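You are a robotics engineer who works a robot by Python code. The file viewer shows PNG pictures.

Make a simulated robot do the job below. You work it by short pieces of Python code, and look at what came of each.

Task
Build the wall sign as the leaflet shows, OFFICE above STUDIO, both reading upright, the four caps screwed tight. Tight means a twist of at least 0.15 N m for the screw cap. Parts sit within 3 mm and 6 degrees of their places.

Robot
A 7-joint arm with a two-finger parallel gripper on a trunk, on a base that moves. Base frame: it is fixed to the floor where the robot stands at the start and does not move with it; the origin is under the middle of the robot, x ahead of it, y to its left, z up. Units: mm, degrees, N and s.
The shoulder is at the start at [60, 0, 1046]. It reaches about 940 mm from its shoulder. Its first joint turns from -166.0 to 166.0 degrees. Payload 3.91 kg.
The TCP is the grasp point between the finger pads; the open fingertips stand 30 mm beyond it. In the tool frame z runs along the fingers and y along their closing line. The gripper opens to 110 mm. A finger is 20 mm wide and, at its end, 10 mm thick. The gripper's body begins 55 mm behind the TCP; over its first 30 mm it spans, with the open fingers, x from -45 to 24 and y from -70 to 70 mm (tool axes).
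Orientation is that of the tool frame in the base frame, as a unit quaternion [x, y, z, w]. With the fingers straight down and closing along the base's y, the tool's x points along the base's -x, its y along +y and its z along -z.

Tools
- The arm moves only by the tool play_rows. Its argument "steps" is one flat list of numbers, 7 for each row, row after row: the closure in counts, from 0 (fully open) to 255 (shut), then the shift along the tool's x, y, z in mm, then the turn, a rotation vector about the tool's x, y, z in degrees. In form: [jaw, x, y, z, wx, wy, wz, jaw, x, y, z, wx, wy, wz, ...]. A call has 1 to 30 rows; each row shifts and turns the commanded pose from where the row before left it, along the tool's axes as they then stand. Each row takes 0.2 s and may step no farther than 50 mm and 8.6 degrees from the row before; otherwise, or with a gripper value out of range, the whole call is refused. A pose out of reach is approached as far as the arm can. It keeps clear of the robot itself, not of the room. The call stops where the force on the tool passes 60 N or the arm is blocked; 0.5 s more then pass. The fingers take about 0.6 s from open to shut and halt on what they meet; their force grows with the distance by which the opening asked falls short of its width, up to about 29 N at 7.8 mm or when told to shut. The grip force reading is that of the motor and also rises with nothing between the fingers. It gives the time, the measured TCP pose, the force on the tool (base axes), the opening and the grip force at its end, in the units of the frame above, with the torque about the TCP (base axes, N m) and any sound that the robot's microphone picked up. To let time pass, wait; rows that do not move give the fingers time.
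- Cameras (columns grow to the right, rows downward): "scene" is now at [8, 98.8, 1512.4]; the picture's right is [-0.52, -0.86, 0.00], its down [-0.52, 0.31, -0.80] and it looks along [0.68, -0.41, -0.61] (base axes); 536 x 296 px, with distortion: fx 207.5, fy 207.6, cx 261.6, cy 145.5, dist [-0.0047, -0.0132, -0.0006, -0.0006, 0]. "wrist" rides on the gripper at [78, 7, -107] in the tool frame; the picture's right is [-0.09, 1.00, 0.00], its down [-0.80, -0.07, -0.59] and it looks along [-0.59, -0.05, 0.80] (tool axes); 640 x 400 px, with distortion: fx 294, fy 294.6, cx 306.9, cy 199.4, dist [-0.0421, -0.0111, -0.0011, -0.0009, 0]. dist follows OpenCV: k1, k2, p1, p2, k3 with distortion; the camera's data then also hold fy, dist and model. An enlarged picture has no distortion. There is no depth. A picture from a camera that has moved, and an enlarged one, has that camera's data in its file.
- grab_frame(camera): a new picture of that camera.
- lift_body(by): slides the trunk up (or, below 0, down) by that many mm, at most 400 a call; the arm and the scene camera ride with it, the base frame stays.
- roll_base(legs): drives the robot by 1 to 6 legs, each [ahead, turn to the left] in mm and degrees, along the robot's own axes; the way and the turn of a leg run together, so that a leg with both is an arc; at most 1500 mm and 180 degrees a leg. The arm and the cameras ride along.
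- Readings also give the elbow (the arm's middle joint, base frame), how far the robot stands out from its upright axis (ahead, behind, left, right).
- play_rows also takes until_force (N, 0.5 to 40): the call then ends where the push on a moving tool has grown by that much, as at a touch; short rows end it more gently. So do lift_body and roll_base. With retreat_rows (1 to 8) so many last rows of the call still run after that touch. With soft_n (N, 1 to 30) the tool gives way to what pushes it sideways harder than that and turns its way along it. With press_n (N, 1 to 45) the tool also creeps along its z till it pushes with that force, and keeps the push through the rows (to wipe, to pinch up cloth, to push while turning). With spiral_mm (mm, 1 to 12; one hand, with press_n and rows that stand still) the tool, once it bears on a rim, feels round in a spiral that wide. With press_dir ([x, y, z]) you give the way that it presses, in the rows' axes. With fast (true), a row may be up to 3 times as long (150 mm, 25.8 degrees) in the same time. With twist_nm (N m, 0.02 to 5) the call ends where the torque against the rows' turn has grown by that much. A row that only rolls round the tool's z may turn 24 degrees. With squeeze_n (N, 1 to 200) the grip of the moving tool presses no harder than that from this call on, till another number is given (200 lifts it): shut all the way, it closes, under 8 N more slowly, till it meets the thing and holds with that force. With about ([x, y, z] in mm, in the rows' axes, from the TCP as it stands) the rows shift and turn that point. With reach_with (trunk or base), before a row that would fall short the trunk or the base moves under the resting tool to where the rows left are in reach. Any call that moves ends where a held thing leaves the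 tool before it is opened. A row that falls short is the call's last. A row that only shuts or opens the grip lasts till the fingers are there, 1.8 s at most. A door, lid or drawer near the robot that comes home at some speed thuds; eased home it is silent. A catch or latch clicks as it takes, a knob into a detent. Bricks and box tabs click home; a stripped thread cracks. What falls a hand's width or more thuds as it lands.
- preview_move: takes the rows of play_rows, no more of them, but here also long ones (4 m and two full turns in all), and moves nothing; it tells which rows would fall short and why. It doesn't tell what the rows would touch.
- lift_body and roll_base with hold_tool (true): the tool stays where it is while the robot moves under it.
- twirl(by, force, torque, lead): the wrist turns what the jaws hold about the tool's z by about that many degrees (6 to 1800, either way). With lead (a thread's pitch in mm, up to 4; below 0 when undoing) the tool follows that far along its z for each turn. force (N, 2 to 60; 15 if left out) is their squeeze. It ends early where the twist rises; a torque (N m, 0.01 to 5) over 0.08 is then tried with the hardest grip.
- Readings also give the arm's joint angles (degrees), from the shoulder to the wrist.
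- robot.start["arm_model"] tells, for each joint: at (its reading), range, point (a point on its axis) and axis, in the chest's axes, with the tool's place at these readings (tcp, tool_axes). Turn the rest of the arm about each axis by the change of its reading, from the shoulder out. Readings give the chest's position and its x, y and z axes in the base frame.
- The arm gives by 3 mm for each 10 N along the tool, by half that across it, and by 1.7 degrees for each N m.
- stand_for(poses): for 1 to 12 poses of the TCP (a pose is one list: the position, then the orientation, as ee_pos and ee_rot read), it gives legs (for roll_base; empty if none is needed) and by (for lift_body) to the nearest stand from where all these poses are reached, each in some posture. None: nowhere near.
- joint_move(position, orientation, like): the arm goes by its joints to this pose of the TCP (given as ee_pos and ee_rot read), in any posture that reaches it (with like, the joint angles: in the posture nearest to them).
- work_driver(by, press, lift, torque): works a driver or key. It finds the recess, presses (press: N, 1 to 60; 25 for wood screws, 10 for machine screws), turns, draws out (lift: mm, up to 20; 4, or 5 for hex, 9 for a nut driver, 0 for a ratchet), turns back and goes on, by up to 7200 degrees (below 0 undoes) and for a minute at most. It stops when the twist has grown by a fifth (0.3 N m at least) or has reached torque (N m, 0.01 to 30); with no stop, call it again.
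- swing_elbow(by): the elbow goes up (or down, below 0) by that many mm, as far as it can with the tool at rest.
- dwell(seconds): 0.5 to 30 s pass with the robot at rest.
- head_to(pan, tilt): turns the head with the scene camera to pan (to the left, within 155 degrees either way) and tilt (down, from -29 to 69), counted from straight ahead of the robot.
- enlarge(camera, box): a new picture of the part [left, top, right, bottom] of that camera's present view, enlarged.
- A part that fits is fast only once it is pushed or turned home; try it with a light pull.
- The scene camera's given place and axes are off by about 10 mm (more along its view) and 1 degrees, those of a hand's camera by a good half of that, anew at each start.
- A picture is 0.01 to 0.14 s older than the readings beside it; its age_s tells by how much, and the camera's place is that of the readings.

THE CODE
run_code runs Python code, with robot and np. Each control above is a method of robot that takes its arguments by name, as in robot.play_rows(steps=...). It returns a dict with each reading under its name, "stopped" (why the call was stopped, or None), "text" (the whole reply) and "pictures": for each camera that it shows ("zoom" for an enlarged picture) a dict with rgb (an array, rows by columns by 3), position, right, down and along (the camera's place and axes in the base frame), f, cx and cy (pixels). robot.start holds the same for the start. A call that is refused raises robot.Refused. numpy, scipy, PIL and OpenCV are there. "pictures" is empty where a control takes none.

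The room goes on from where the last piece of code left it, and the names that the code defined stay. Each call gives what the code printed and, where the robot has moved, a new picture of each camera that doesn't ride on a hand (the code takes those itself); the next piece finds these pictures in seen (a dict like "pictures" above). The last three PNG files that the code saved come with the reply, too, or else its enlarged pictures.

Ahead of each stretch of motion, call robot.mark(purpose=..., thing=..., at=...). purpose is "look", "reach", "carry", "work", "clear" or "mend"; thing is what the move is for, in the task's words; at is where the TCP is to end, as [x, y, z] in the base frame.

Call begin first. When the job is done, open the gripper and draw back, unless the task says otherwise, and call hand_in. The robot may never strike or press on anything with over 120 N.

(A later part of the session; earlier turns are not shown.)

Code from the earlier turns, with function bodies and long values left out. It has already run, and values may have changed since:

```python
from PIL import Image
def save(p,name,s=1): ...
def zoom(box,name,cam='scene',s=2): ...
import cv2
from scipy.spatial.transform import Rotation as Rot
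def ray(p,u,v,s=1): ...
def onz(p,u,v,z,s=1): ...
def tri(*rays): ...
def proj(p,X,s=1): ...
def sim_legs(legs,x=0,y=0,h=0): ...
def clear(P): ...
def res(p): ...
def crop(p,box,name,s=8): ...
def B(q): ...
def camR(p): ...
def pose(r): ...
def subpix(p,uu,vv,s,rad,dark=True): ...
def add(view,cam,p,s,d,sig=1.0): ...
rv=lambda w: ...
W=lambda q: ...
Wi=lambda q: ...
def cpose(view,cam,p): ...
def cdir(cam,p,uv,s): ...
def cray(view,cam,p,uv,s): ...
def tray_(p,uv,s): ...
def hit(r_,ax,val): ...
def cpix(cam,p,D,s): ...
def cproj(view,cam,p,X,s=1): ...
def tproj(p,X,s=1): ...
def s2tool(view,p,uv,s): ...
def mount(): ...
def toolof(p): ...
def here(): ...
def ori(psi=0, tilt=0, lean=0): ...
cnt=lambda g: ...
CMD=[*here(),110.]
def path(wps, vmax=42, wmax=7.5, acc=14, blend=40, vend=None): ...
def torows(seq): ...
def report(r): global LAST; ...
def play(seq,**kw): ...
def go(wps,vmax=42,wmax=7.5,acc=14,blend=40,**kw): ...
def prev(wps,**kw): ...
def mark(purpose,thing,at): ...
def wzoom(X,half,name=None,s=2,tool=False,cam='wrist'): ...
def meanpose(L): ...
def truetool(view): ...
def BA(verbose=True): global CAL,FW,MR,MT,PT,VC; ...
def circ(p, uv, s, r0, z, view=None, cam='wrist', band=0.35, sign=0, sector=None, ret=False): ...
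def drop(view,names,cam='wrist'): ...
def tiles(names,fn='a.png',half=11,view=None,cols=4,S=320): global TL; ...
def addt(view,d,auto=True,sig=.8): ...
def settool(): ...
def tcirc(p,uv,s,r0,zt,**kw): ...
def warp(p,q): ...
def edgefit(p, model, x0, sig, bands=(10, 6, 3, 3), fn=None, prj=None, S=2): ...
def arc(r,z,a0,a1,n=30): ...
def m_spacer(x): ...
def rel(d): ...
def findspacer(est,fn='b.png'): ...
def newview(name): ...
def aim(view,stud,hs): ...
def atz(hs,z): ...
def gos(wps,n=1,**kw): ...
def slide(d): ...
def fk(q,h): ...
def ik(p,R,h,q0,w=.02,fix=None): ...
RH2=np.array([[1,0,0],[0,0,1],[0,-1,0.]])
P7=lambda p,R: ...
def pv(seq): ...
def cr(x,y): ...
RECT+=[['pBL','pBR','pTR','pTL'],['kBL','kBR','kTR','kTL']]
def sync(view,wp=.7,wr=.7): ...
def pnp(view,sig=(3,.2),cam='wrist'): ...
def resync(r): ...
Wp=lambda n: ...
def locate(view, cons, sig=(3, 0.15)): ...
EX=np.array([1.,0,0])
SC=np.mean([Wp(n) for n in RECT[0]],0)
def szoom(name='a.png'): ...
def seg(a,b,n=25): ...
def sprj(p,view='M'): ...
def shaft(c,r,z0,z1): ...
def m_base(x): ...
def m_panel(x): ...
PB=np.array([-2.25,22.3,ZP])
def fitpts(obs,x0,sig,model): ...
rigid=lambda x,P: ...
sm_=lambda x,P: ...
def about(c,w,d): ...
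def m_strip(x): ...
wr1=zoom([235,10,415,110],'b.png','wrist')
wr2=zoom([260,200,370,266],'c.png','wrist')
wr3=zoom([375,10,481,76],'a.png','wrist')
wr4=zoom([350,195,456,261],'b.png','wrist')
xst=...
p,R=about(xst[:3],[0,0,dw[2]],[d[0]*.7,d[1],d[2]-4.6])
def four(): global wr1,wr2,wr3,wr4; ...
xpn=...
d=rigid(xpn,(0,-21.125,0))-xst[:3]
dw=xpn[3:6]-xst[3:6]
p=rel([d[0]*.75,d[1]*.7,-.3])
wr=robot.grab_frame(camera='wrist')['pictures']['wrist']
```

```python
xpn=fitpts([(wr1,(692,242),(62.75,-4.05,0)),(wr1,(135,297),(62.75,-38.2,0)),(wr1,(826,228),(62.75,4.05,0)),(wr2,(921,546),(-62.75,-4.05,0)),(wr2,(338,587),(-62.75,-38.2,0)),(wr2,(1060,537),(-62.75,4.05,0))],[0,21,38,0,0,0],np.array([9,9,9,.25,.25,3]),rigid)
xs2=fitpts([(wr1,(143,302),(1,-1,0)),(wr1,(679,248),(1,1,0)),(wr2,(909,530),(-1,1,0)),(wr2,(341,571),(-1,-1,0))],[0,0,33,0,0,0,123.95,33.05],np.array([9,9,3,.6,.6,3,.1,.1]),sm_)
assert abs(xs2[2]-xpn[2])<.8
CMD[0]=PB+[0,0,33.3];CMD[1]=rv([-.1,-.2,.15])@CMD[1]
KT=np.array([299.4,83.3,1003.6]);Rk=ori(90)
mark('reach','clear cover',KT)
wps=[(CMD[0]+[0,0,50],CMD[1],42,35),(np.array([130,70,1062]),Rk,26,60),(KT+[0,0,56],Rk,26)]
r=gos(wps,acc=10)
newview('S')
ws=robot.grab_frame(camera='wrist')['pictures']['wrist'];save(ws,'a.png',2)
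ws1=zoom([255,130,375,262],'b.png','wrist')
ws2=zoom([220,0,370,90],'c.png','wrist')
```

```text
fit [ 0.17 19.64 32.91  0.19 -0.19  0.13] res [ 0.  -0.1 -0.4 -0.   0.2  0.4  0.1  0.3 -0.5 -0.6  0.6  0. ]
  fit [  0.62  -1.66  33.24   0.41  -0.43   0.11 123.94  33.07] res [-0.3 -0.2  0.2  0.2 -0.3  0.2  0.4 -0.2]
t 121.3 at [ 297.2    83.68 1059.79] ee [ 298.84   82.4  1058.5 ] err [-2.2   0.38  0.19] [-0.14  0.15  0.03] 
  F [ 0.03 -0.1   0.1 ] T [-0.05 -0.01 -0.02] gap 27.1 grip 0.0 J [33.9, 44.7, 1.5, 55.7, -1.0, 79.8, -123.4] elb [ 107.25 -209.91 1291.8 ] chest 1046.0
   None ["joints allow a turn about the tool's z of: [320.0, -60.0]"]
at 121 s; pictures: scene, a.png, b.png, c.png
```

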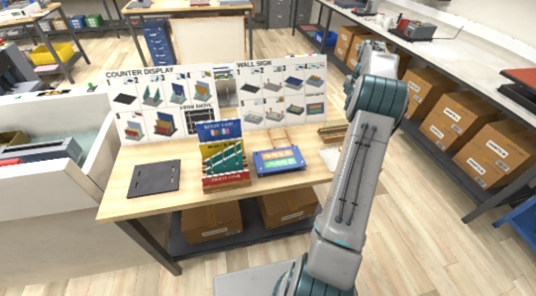

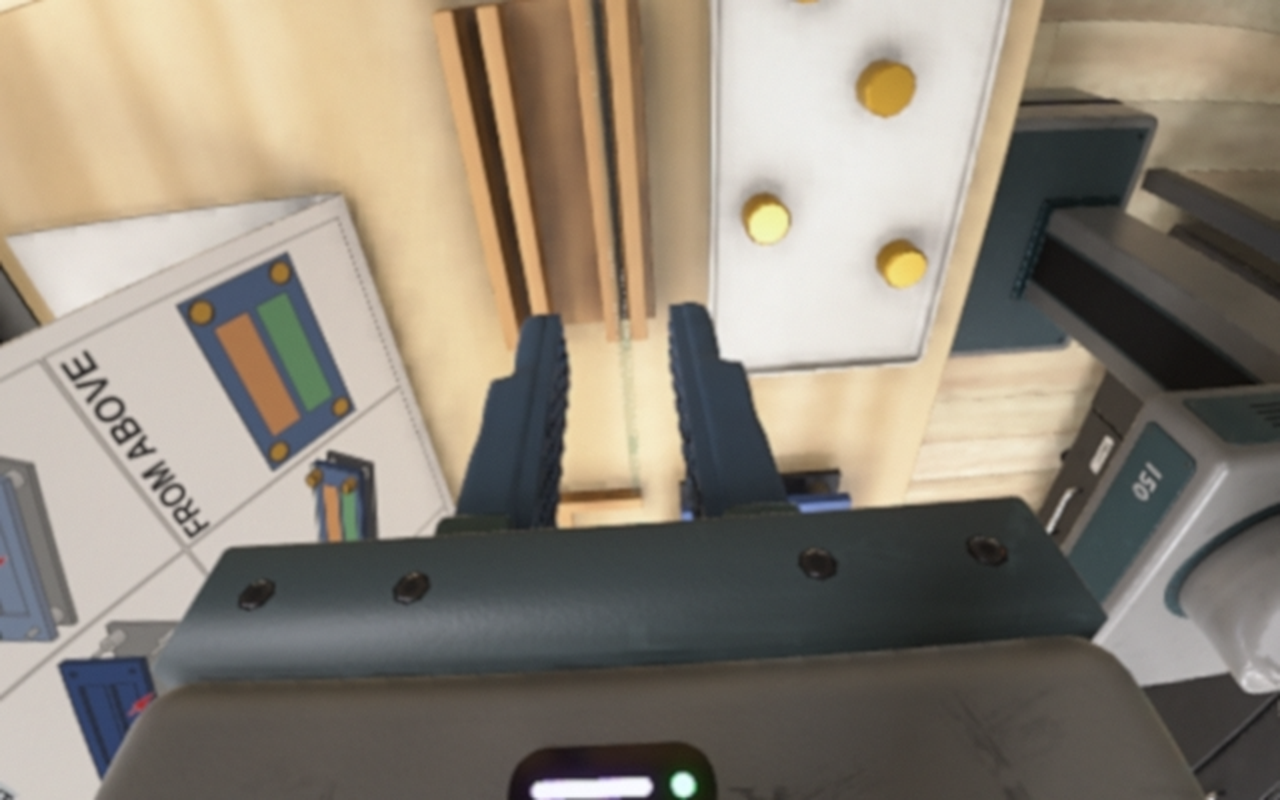

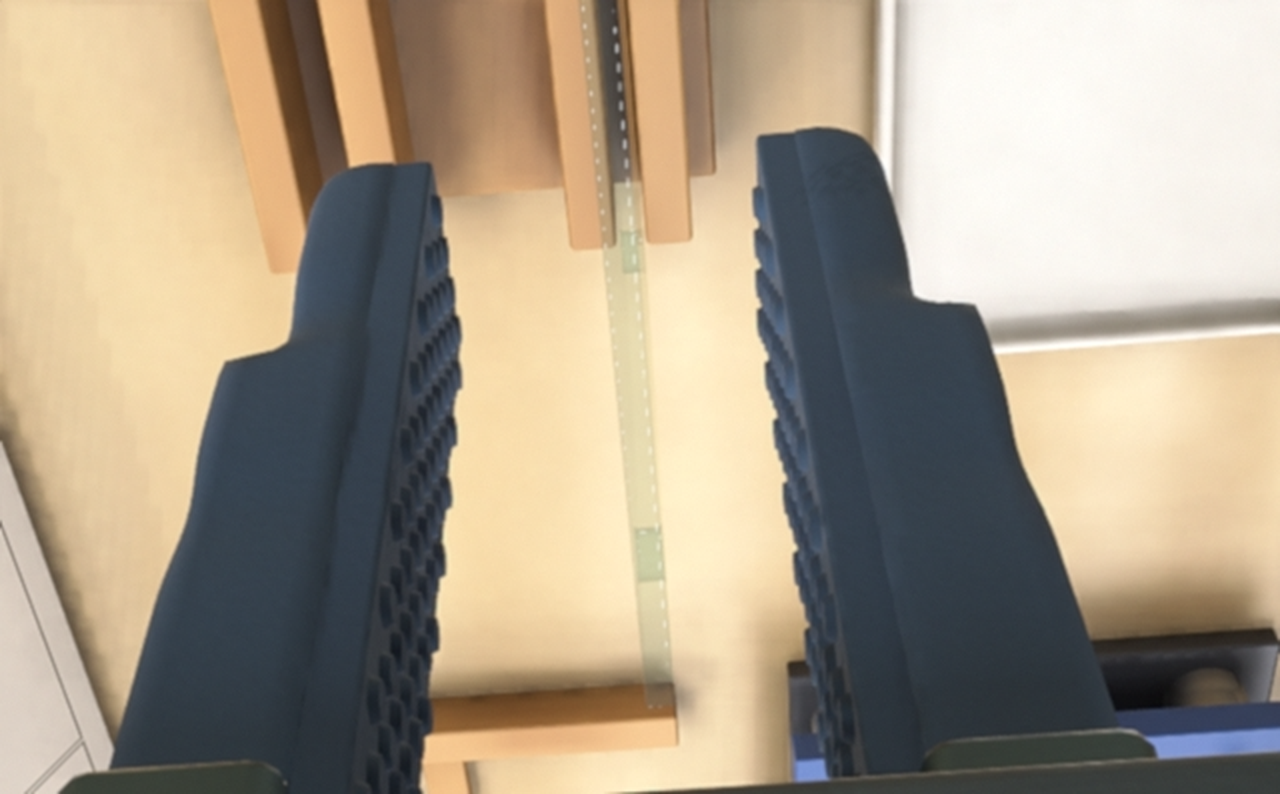

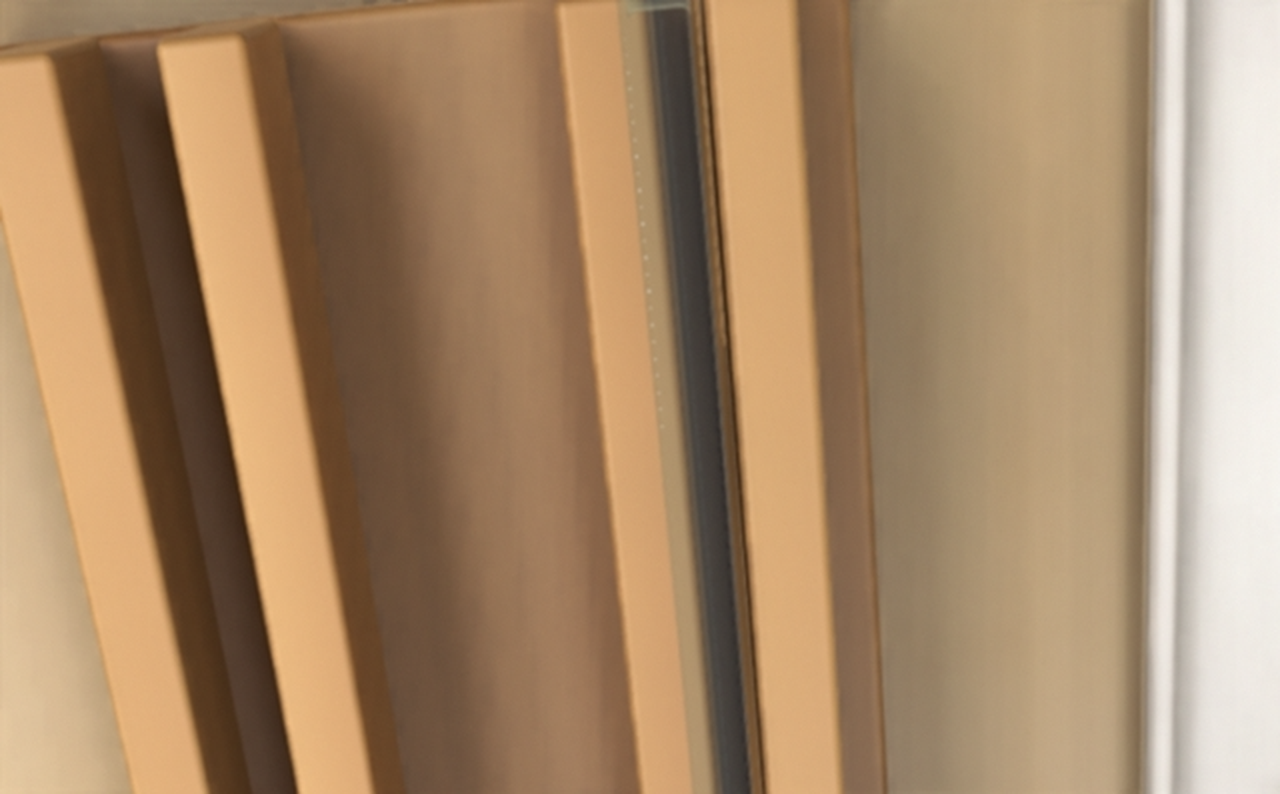

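```python
tiles(['L1','L4','L5','L6','cap2b','cap3b','cap4b','r1L'],'a.png',view='S')
ss=szoom('b.png')
```

```text
Traceback (most recent call last):
  File "code80", line 2, in <module>
    tiles(['L1','L4','L5','L6','cap2b','cap3b','cap4b','r1L'],'a.png',view='S')
    ~~~~~^^^^^^^^^^^^^^^^^^^^^^^^^^^^^^^^^^^^^^^^^^^^^^^^^^^^^^^^^^^^^^^^^^^^^^
  File "code22", line 6, in tiles
    for i,(n,X) in enumerate(names.items() if isinstance(names,dict) else [(n,W(PT[n])) for n in names]):
                                                                                ~~^^^
KeyError: 'cap4b'
at 121 s; pictures: none, as the robot has not moved
```

```python
PT['cap4b']=Wi([246.2,-60,895.3])
tiles(['L1','L4','L5','L6','cap2b','cap3b','cap4b','r1L'],'a.png',view='S')
ss=szoom('b.png')
```

```text
at 121 s; pictures: a.png, b.png
```

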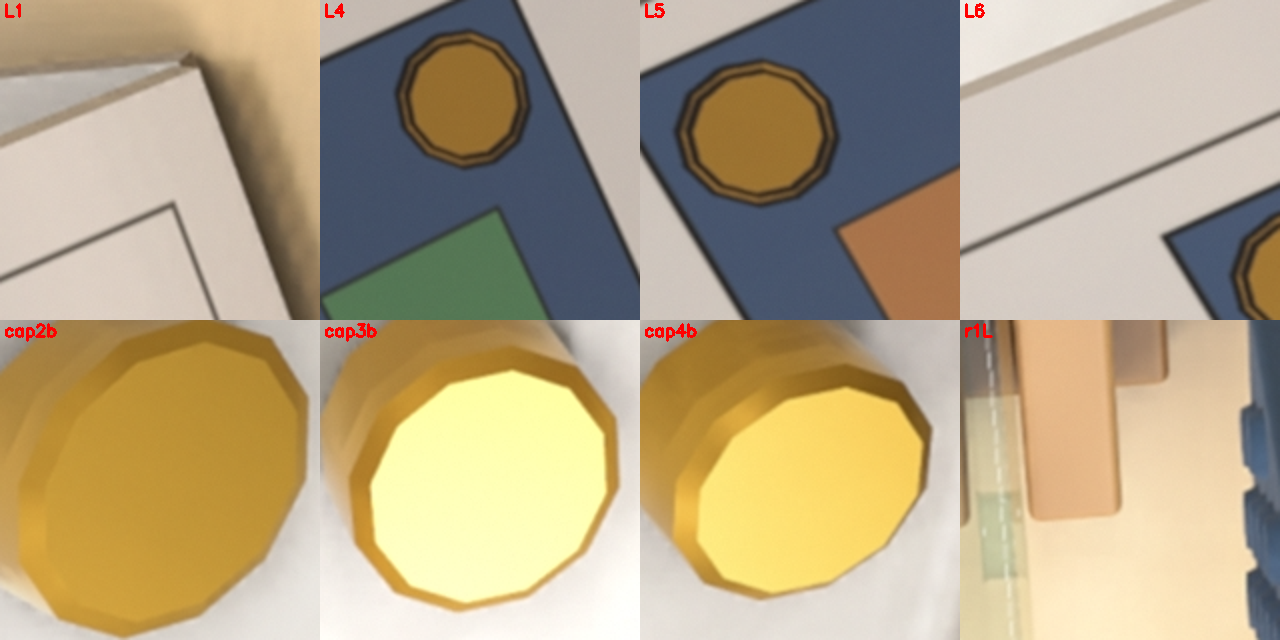

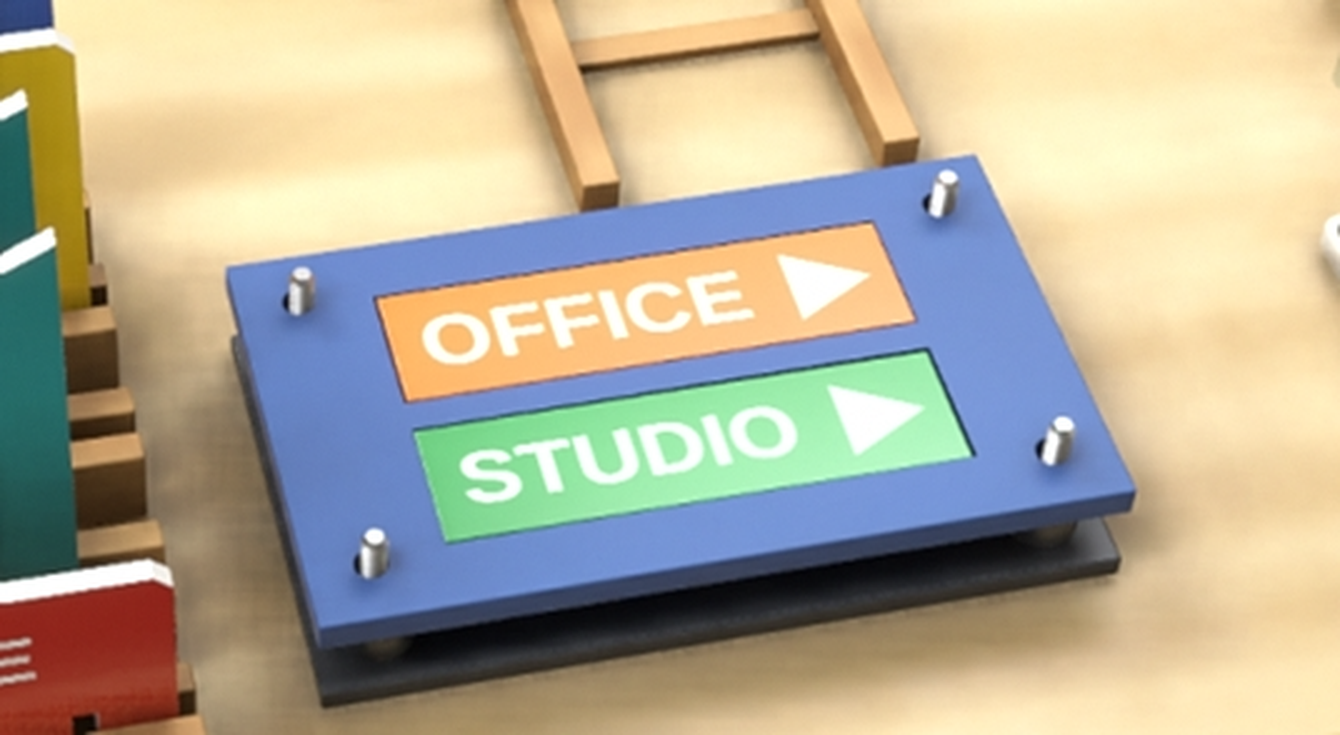

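```python
TL['L2']=TL['L4'];TL['L3']=TL['L5']
addt('S',{'L1':(174,203),'L2':(463,99),'L3':(757,133),'L4':(498,207),'L5':(835,229),'L6':(1162,235),'cap2b':(172,483,0),'cap3b':(488,487),'cap4b':(810,490),'r1L':(1123,514)},sig=1.3)
BA(False);print(CAL,MT)
t,R=truetool('S');print(t-CMD[0],Rot.from_matrix(R@CMD[1].T).as_rotvec(degrees=True))
zk=Wp('pTL')[2]
for n in['kTL','kTR','kBL','kBR','pTL','cap4b']+RECT[0]:print(n,Wp(n))
for uv,z in[((649,554),zk-15),((630,251.5),zk-95),((647,708),zk),((672,708),zk),((584,5),zk),((613,5),zk)]: print(hit(cray('S','wrist',ws1,uv,2),2,z))
for uv,z in[((617,10),zk),((686,10),zk)]: print(hit(cray('S','wrist',ws2,uv,2),2,z))
```

```text
circ [640 417] [640.08 418.7 ] r 9.39 mad 0.07 [272.76  11.13 895.36]
  circ [634 418] [632.32 419.34] r 9.35 mad 0.07 [243.1  -60.67 895.3 ]
big ('A', 'scene', 'kTL') [-0.28  2.65]
big ('J', 'wrist', 'r1L') [-0.69  4.87]
{'scene': array([  2.6 , -10.79, -15.58,  -0.41,   0.45,  -0.88,  -0.04]), 'wrist': array([-2.29, -3.8 , -3.21, -0.35,  0.39,  0.16,  0.1 ])} [  82.75    5.16 -107.13]
[-0.01  0.16 -0.89] [-0.13  0.08 -0.12]
kTL [204.41  80.45 995.59]
kTR [394.15  82.33 995.53]
kBL [204.36  80.67 885.88]
kBR [394.1   82.55 885.83]
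pTL [204.74 129.26 995.42]
cap4b [246.02 -60.19 895.44]
studFL [-82.28 -38.25 917.8 ]
studFR [ 77.99 -38.36 917.77]
studBR [ 78.08  41.69 917.72]
studBL [-82.23  41.77 917.76]
[219.27  82.95 980.42]
[219.55  83.39 900.42]
[204.42  84.8  995.42]
[204.08  81.37 995.42]
[307.72  84.06 995.42]
[307.44  81.1  995.42]
[376.25  84.38 995.42]
[375.9   80.45 995.42]
at 121 s; pictures: none, as the robot has not moved
```

```python
sync('S',.8,.6)
tg=np.array([299.4,82.7,1005.7])
r=gos([(tg,Rk,22)],acc=9)
r=play([(tg,Rk,0)],squeeze_n=200)
newview('U')
wu=robot.grab_frame(camera='wrist')['pictures']['wrist'];save(wu,'a.png',1.5)
tiles(['L1','L4','L5','L6','cap2b','cap3b','cap4b','cap1b'],'b.png',view='U')
wu1=zoom([255,130,375,262],'c.png','wrist')
wu2=robot.enlarge(camera='wrist',box=[240,0,450,110])['pictures']['zoom']
```

```text
t 122.5 at [ 297.7    82.99 1007.7 ] ee [ 298.31   82.76 1005.4 ] err [-1.7   0.29  2.  ] [-0.19  0.31 -0.12] 
  F [ 0.65  0.62 -0.2 ] T [ 0.01 -0.01  0.01] gap 24.2 grip 0.0 J [34.1, 46.1, 1.7, 61.8, -1.2, 72.4, -123.2] elb [ 107.83 -204.7  1284.1 ] chest 1046.0
   None ["joints allow a turn about the tool's z of: [320.0, -60.0]"]
t 123.1 at [ 298.31   82.24 1005.15] ee [ 297.75   81.54 1005.8 ] err [-1.09 -0.46 -0.55] [ 0.28  0.01 -0.07] 
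  F [ 0.21 -0.67  0.  ] T [-0.08 -0.   -0.05] gap 3.0 grip 29.1 J [34.2, 45.8, 1.8, 62.5, -1.1, 71.6, -123.3] elb [ 108.1  -203.89 1285.4 ] chest 1046.0
   None ['mean force: [0.02, 0.08, -0.2]', "joints allow a turn about the tool's z of: [320.0, -60.0]"]
at 123 s; pictures: scene, a.png, b.png, c.png
```

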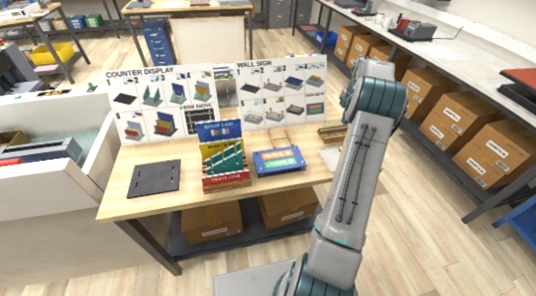

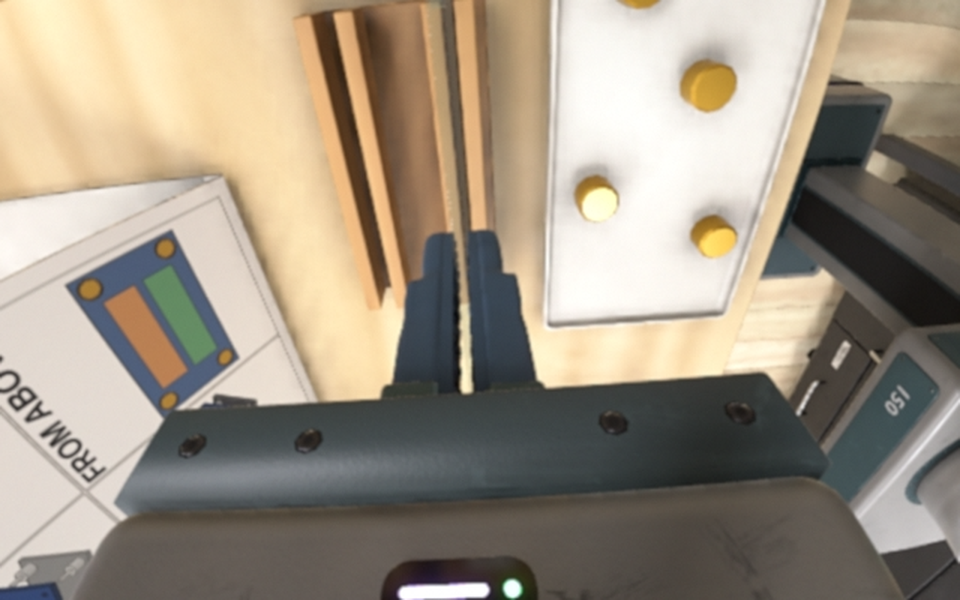

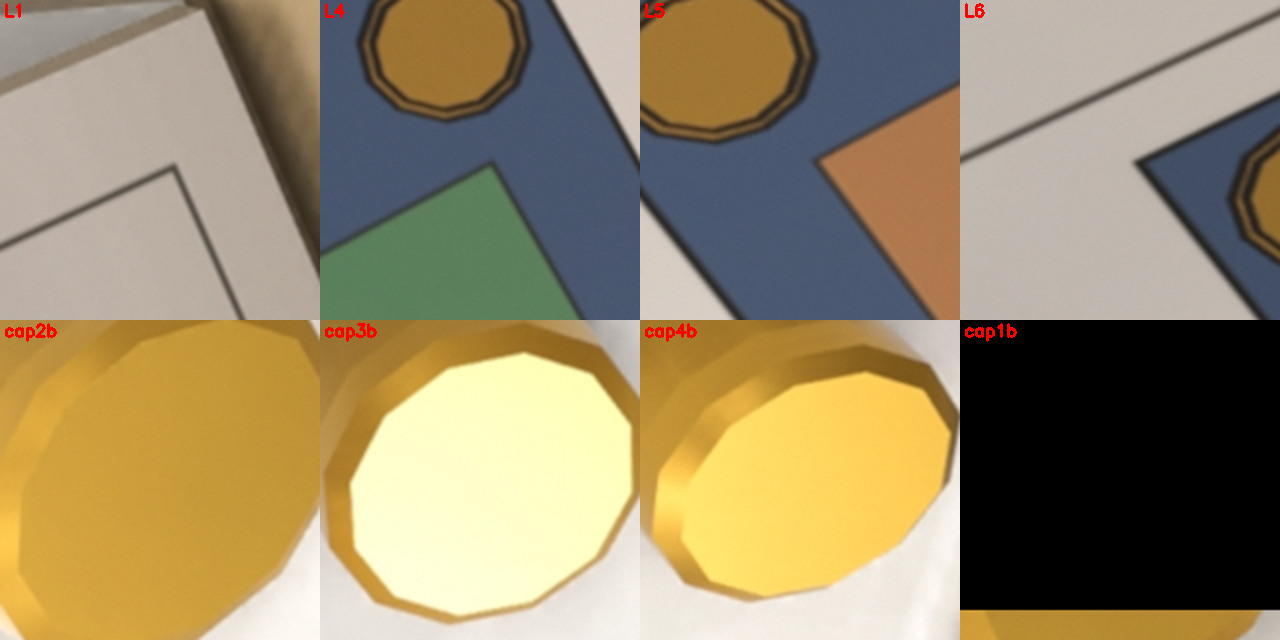

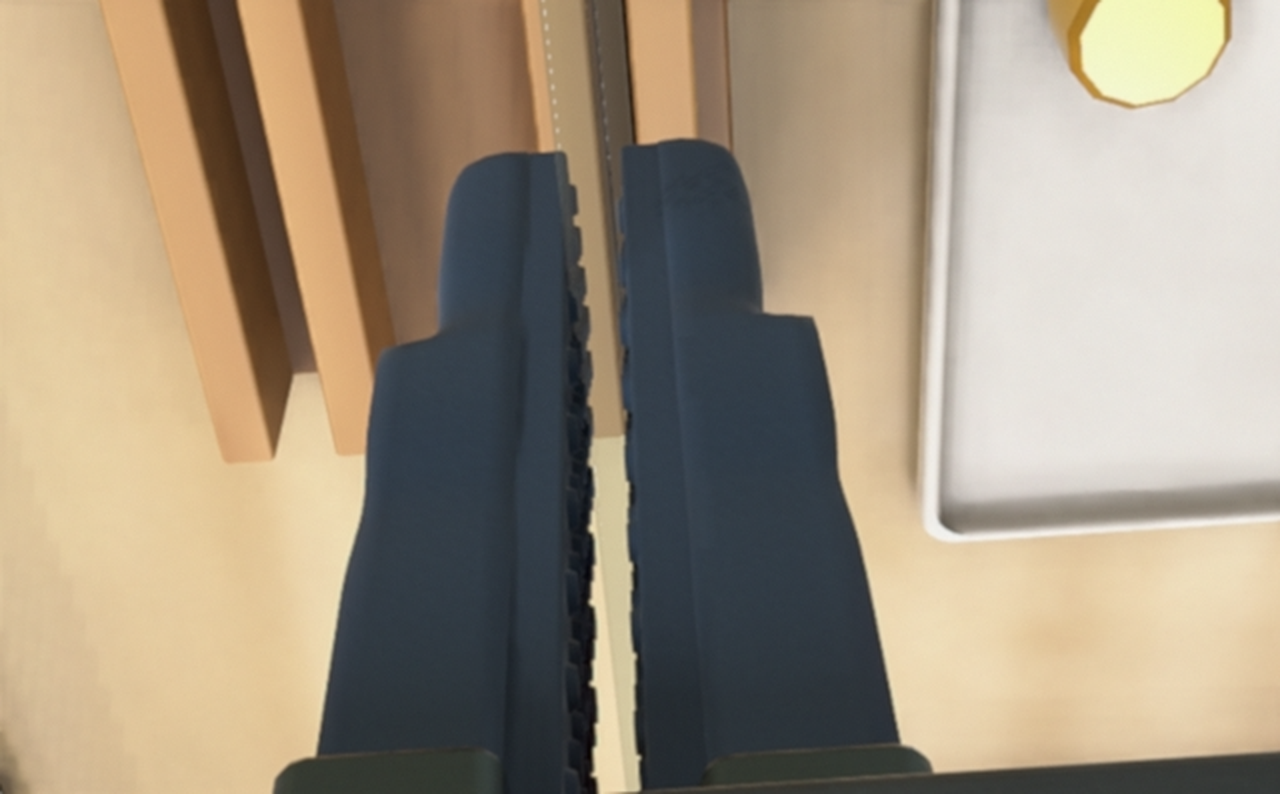

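```python
addt('U',{'L1':(175,166),'L4':(493,162),'L5':(815,160),'L6':(1133,161),'cap3b':(492,483),'cap4b':(816,484)},sig=1.3)
t,R=pnp('U')
KH=(np.array([[219.4,82.7,zk-15],[379.4,82.7,zk-15],[379.4,82.7,zk-95],[219.4,82.7,zk-95]])-t)@R;print(KH);KH[:,1]=0
sync('U',.8,.5)
p=CMD[0]
mark('carry','clear cover',[-2,-63,926])
r=go([(p+[0,0,45],CMD[1],0,15),(np.array([150,80,1085]),Rk,0,60),(np.array([10,78,1090]),Rk,0)],acc=9)
assert not r['stopped']
r=robot.roll_base(legs=[[-135,0]]);resync(r)
Rc=ori(90,0,83);tgc=np.array([SC[0],41.7,931.8])-Rc@KH[2:].mean(0);print(tgc)
wps=[(CMD[0]+[-6,0,-18],ori(90,0,25),0,50),(tgc+[0,0,30],Rc,0,14),(tgc,Rc,0)]
prev(wps,acc=7,wmax=6)
```

```text
circ [644 405] [642.81 408.88] r 9.32 mad 0.07 [275.    10.65 895.47]
  circ [646 416] [643.54 417.94] r 9.29 mad 0.09 [245.5  -60.81 895.44]
  pnp [-0.1   0.05  0.13] [ 0.13 -0.11 -0.02] {'L1': [-0.4, -0.4], 'L4': [-0.2, 0.3], 'L5': [-0.2, 0.2], 'L6': [0.6, -0.1], 'cap3b': [0.5, -0.1], 'cap4b': [-0.4, 0.1]}
  true [ 299.06   82.76 1005.6 ] true-cmd [-0.34  0.06 -0.1 ] [ 0.33 -0.05 -0.12]
[[-79.68   0.38  25.11]
 [ 80.32   0.04  25.26]
 [ 80.24   0.5  105.26]
 [-79.75   0.84 105.11]]
t 126.2 at [   9.44   77.23 1092.03] ee [   9.2    77.02 1092.8 ] err [-0.56 -0.77  2.03] [-0.04  0.1  -0.04] 
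  F [-0.76  1.44 -2.4 ] T [-0.    0.01  0.03] gap 2.9 grip 29.1 J [10.2, 24.3, 4.6, 85.2, -2.0, 70.7, -96.1] elb [ -30.1  -264.63 1379.2 ] chest 1046.1
   None ["joints allow a turn about the tool's z of: [310.0, -80.0]"]
t 127.9 at [   5.71  -57.97 1091.25] ee [   5.79  -58.29 1091.8 ] err [-0.04  0.16 -0.27] [-0.03 -0.05 -0.07] 
  F [ 0.85 -0.37 -0.7 ] T [0.04 0.01 0.04] gap 2.9 grip 29.1 J [10.2, 24.3, 4.6, 85.3, -2.0, 70.6, -96.0] elb [ -30.76 -400.34 1378.4 ] chest 1046.9
[ -2.3  -62.7  944.62]
21 rows every row is in reach
at 128 s; pictures: scene
```

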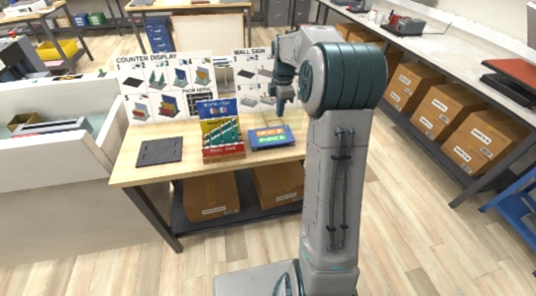

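```python
sref=szoom('d.png')
r=gos(wps,n=2,acc=7,wmax=6)
newview('V')
wv=robot.grab_frame(camera='wrist')['pictures']['wrist'];save(wv,'a.png',2)
sv=szoom('b.png')
wv1=zoom([270,0,480,110],'c.png','wrist')
```

```text
t 132.5 at [ -1.84 -62.44 945.14] ee [ -1.47 -62.22 944.9 ] err [0.45 0.26 0.52] [ 0.07 -0.02 -0.03] 
  F [-0.14 -0.57 -0.8 ] T [-0.1  -0.01  0.03] gap 2.9 grip 28.6 J [48.1, 49.6, 41.6, 137.6, -13.0, -73.5, -119.5] elb [ 152.25 -364.84 1267.3 ] chest 1046.9
   None ['mean force: [-0.01, -0.2, -1.07]', "joints allow a turn about the tool's z of: [360.0, -190.0]"]
at 133 s; pictures: scene, a.png, b.png, c.png
```

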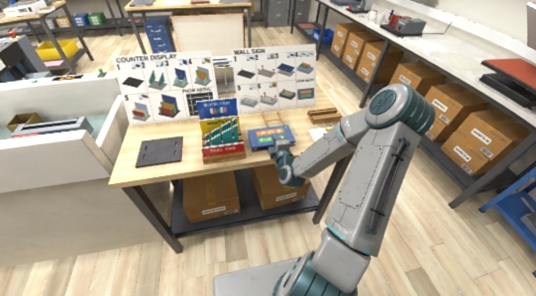

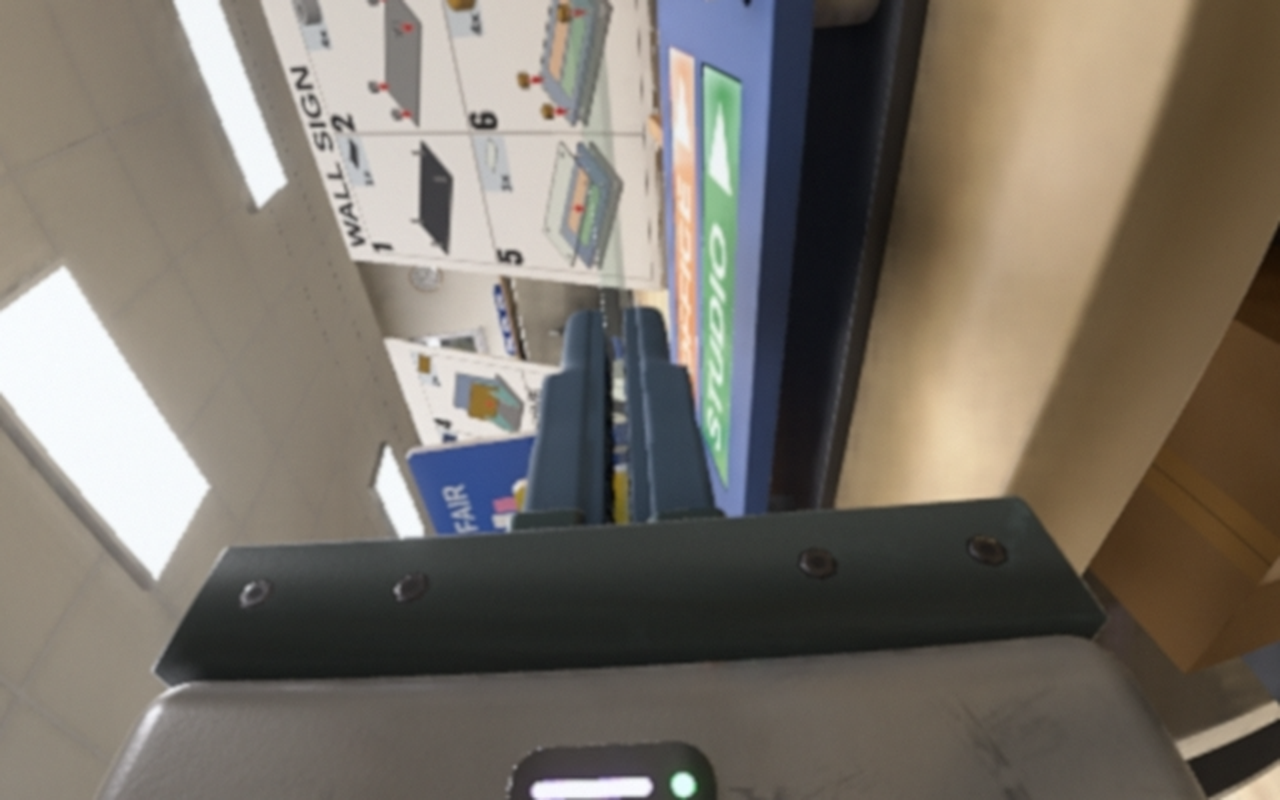

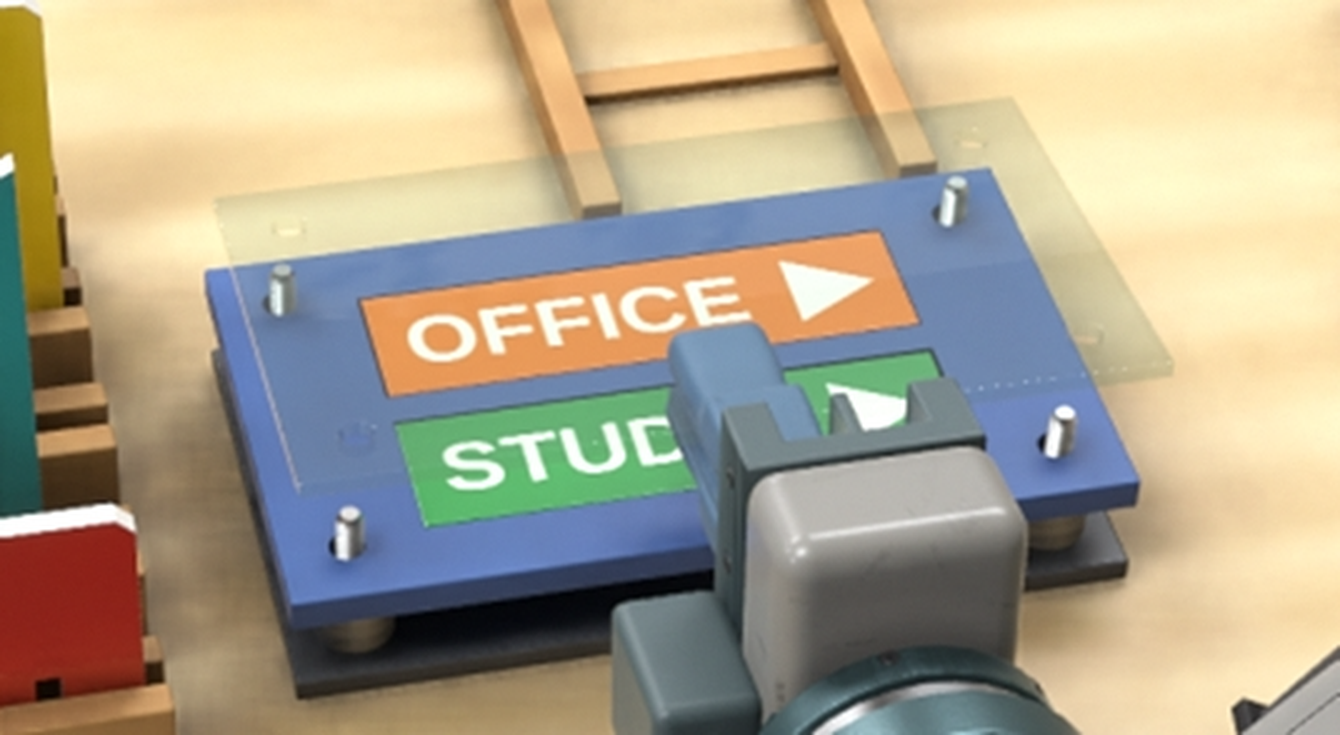

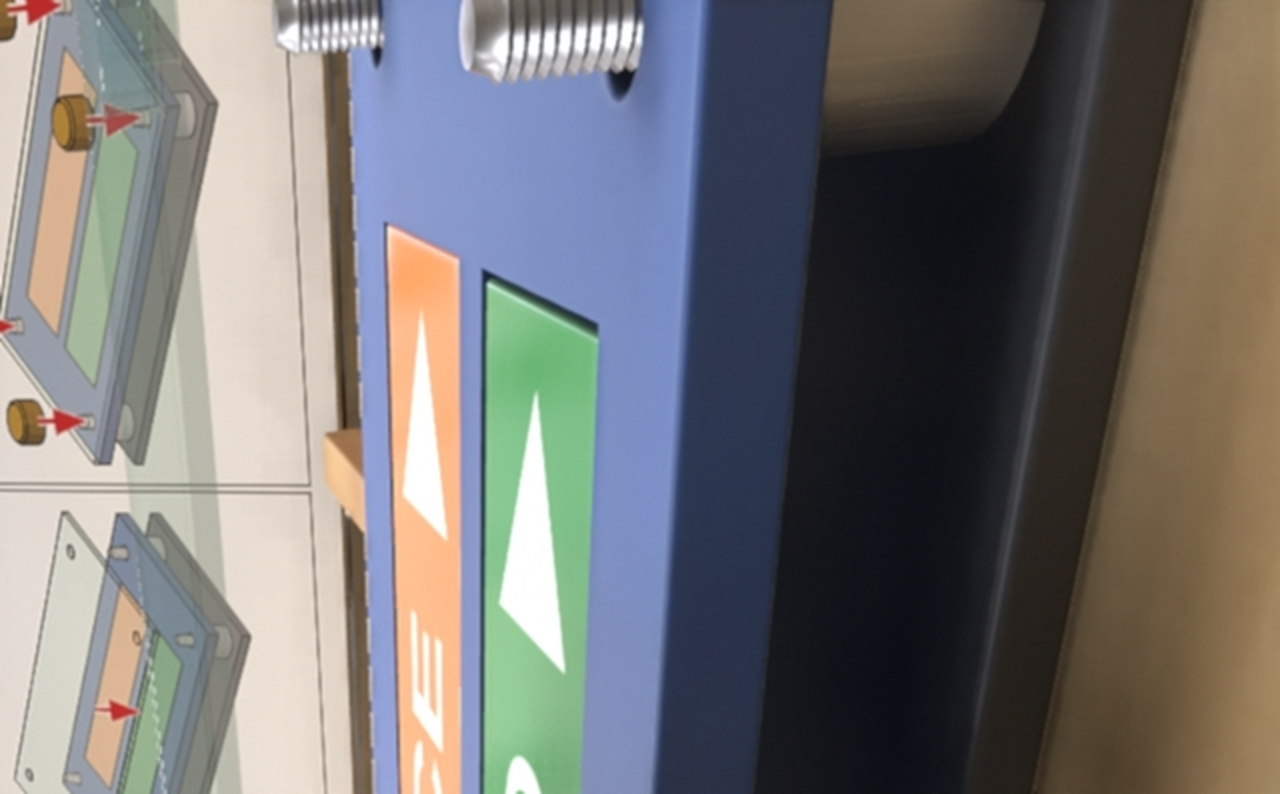

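```python
SC=np.mean([Wp(n) for n in RECT[0]],0);ZB=SC[2]-34.9;ZP=ZB+24
S0={'studFL':(348,513),'studFR':(1065,412),'studBR':(957,184),'studBL':(282,270)}
add('V','scene',sv,2.5,S0,.6);pnp('V',(4,.2),'scene')
S0={n:circ(sv,uv,2.5,2,SC[2],view='V',cam='scene',band=.25) for n,uv in S0.items()}
ims=[np.array(Image.fromarray(sv['rgb']).crop((int(a/2.5)-14,int(b/2.5)-10,int(a/2.5)+14,int(b/2.5)+24)).resize((28*11,34*11),Image.BICUBIC)) for a,b in S0.values()]
for im,(a,b) in zip(ims,S0.values()): cv2.circle(im,(int(((a+.5)/2.5-int(a/2.5)+14)*11),int(((b+.5)/2.5-int(b/2.5)+10)*11)),3,(255,0,0),-1)
Image.fromarray(np.hstack(ims)).save('a.png')
drop('V',list(S0),'scene');add('V','scene',sv,2.5,S0,.4);pnp('V',(4,.2),'scene')
def m_panel2(x):
    T=lambda P:P@rv(x[3:6]).T+x[:3];e=x[6]
    L=[(seg([-90,55+e,0],[90,55+e,0],40),0),(seg([95+e,-50,0],[95+e,50,0]),0),(seg([-90,-55-e,0],[-20,-55-e,0]),0),(seg([70,-55-e,0],[90,-55-e,0],8),0),(seg([-95-e,-50,0],[-95-e,50,0]),0)]
    return [(T(a),b) for a,b in L]
xpl=edgefit(sv,m_panel2,[-2.7,2,ZP,0,0,0,-.15],np.array([3,3,.01,.01,.01,1,.1]),bands=(2,1.5,1.5),prj=sprj(sv,'V'))
PP=lambda a,b:rv([0,0,xpl[5]])@[a,b,0]+xpl[:3]
FE=np.array([0,SC[1]-55,ZB])
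cons=[(wv1,(1111,20),2,FE,EX,0,.25),(wv1,(970,780),2,FE,EX,0,.25),(wv1,(700,20),2,PP(0,-55),EX,0,.2),(wv1,(655,780),2,PP(0,-55),EX,0,.2),(wv1,(350,100),2,PP(0,54.8),EX,0,.25),(wv1,(373,780),2,PP(0,54.8),EX,0,.25),
(wv1,(468,36),2,Wp('studFR'),None,0,.2),(wv1,(277,26),2,Wp('studBR'),None,0,.25),(wv1,(599,325),2,PP(62.75,-38.2),None,0,.25),(wv1,(482,269),2,PP(62.75,-4.05),None,0,.25),(wv1,(384,221),2,PP(62.75,38.2),None,0,.25),(wv,(726,491),2,PP(-62.75,-38.2),None,0,.6)]
t,R=locate('V',cons)
KHw=t+KH@R.T;print('wrist holes-studs\n',KHw-[Wp(n) for n in RECT[0]])
print('cover edges',[hit(tray_(wv1,uv,2),2,z) for uv,z in[((128,480),10.2),((213,480),120.2),((240,780),120.2),((163,780),10.2)]])
def m_cover(x):
    T=lambda P:P@rv(x[3:6]).T+x[:3];e=x[6]
    L=[(seg([-92,55+e,2],[-25,55+e,2]),0),(seg([0,55+e,2],[55,55+e,2]),0),(seg([75,55+e,2],[92,55+e,2],8),0),(seg([95+e,-50,2],[95+e,50,2],40),0),(seg([-95-e,35,-2],[-95-e,52,-2],8),0),(seg([80,-55-e,-2],[93,-55-e,-2],8),0)]
    return [(T(a),b) for a,b in L]
x0=np.r_[KHw.mean(0),Rot.from_matrix(R@RH2.T).as_rotvec(degrees=True),-.1];print(x0)
xk=edgefit(sv,m_cover,x0,np.array([3,3,.01,.05,.05,1,.05]),bands=(3,2,1.5),prj=sprj(sv,'V'),fn='b.png',S=2.5)
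H4=np.array([[-80,-40,0],[80,-40,0],[80,40,0],[-80,40,0.]])
print('scene holes-studs\n',H4@rv(xk[3:6]).T+xk[:3]-[Wp(n) for n in RECT[0]])
for h,n,uv in zip(KHw,RECT[0],[(357,437),(1086,338),(970,142),(289,230)]): print(n,hit(cray('V','scene',sv,uv,2.5),2,h[2])-Wp(n))
```

```text
pnp [-0.49 -0.46 -0.92] [ 0.03 -0.03  0.04] {'studFL': [0.4, -0.1], 'studFR': [-0.5, 0.6], 'studBR': [0.3, -0.8], 'studBL': [-0.2, 0.3]}
  circ [348 513] [349.   513.47] r 1.75 mad 0.14 [-82.25 -38.36 917.76]
  circ [1065  412] [1064.77  411.71] r 1.97 mad 0.13 [ 78.18 -38.   917.76]
  circ [957 184] [957.03 181.78] r 1.59 mad 0.13 [ 78.04  42.03 917.76]
  circ [282 270] [282.16 269.54] r 1.60 mad 0.17 [-82.11  42.06 917.76]
  pnp [-0.73  0.38  0.1 ] [-0.05  0.02 -0.02] {'studFL': [0.1, -0.6], 'studFR': [-0.2, 0.2], 'studBR': [0.4, -0.2], 'studBL': [-0.3, 0.6]}
  edgefit [ -2.9    2.76 906.86  -0.    -0.     0.02   0.03] mad 0.30
  true [ -0.54 -64.41 942.68] true-cmd [ 1.76 -1.71 -1.93] [-0.06 -0.06  0.03] sd [0.18 0.5  0.25 0.09 0.1  0.11] 
  res [-1.7 -1.   1.7 -0.2  0.7  0.6 -1.   0.   0.2 -1.5  0.1  0.6  1.   0.1 -0.3  0.5  0.1  0.   0.3 -0.  -0.2  0.6  0.2 -1.4  0.5 -0.6 -0.7 -0.4 -0.5
  0.3]
wrist holes-studs
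 [[ 2.05 -1.28 21.71]
 [ 1.78 -0.94 21.9 ]
 [ 1.59 -1.6  12.12]
 [ 1.9  -1.9  11.92]]
cover edges [array([57.93, -1.99, 10.2 ]), array([ 33.74,   1.71, 120.2 ]), array([ -4.47,   1.99, 120.2 ]), array([38.21, -1.87, 10.2 ])]
[ -0.28   0.29 934.67  -7.06  -0.07   0.02  -0.1 ]
  edgefit [ -0.65   0.87 934.67  -7.07  -0.05  -0.1   -0.12] mad 0.10
scene holes-studs
 [[ 1.56 -0.45 21.72]
 [ 1.29 -0.59 21.91]
 [ 1.33 -1.25 12.11]
 [ 1.65 -1.07 11.91]]
studFL [ 1.9   0.34 21.71]
studFR [ 1.97 -0.37 21.9 ]
studBR [ 1.58 -0.56 12.12]
studBL [ 1.81 -0.3  11.92]
at 133 s; pictures: a.png, b.png
```

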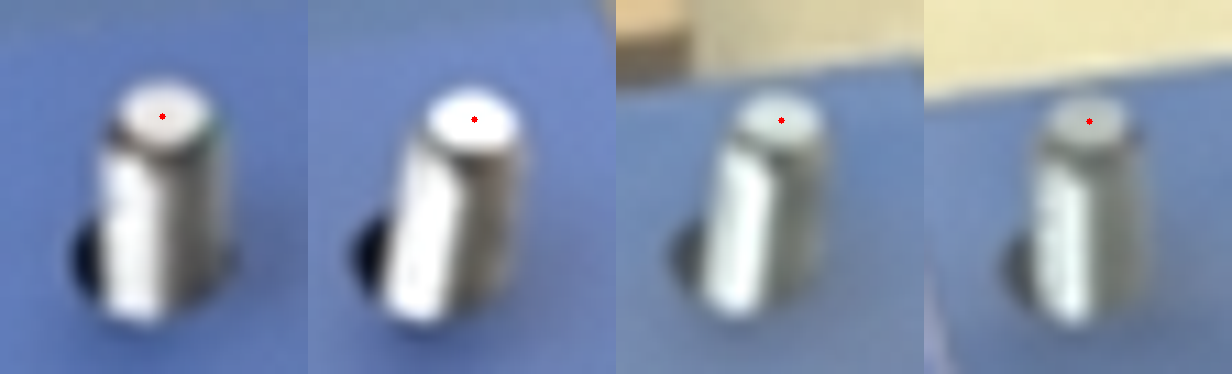

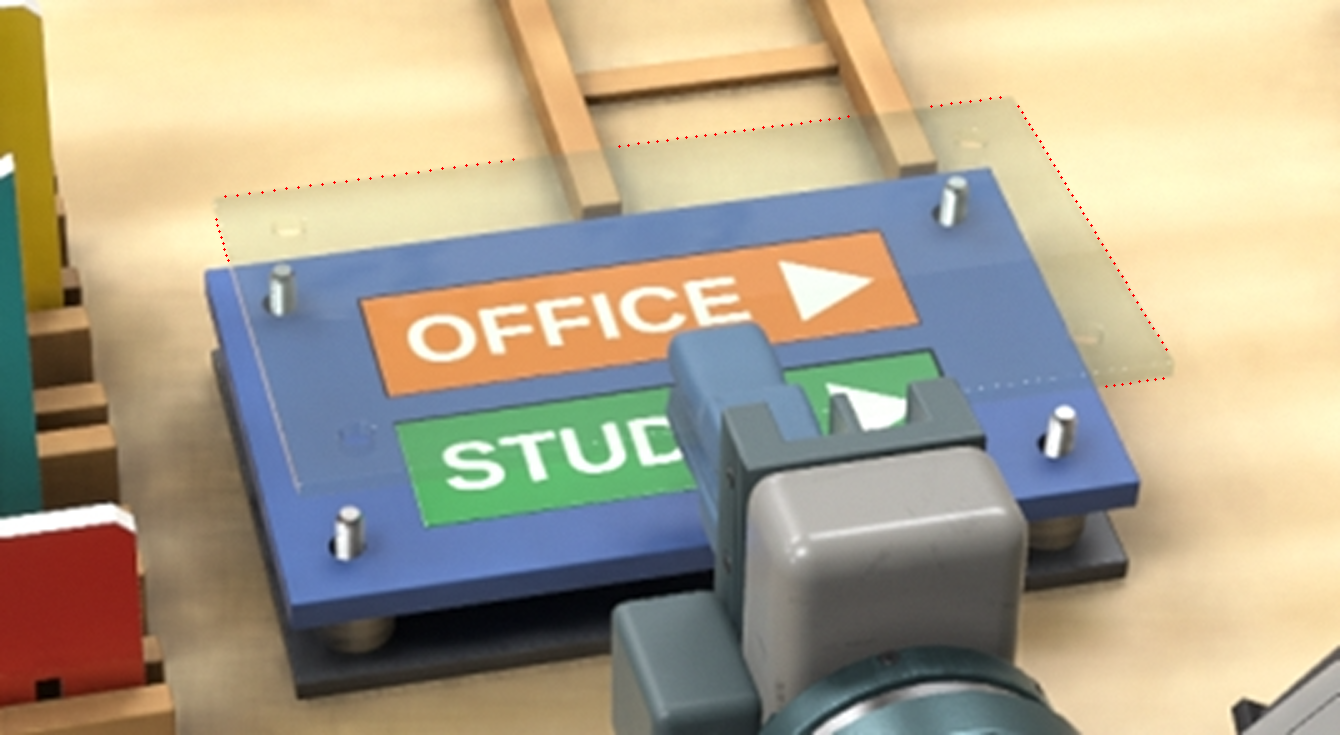

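```python
sync('V',1,.5)
Rq=CMD[1];p=CMD[0]+[-1.6,1.0,0]
r=play([(p+[0,0,-dz],Rq,0) for dz in(1.5,4.5,7,7.8,7.8,7.8)])
newview('X')
sv=szoom('b.png')
wv=robot.grab_frame(camera='wrist')['pictures']['wrist']
wv1=zoom([270,0,480,110],'c.png','wrist')
wv2=zoom([325,190,431,256],'a.png','wrist')
```

```text
t 133.8 at [ -3.41 -61.58 936.41] ee [ -4.28 -61.94 936.1 ] err [-1.27  1.82  1.52] [ 0.1  -0.09 -0.02] 
  F [ 0.11  0.66 -0.3 ] T [-0.05 -0.01 -0.01] gap 2.9 grip 28.6 J [47.2, 51.1, 40.8, 137.2, -13.3, -74.6, -120.0] elb [ 153.84 -361.2  1264.1 ] chest 1046.9
   None ['mean force: [-0.32, 0.04, -0.43]', "joints allow a turn about the tool's z of: [360.0, -190.0]"]
at 134 s; pictures: scene, b.png, c.png, a.png
```

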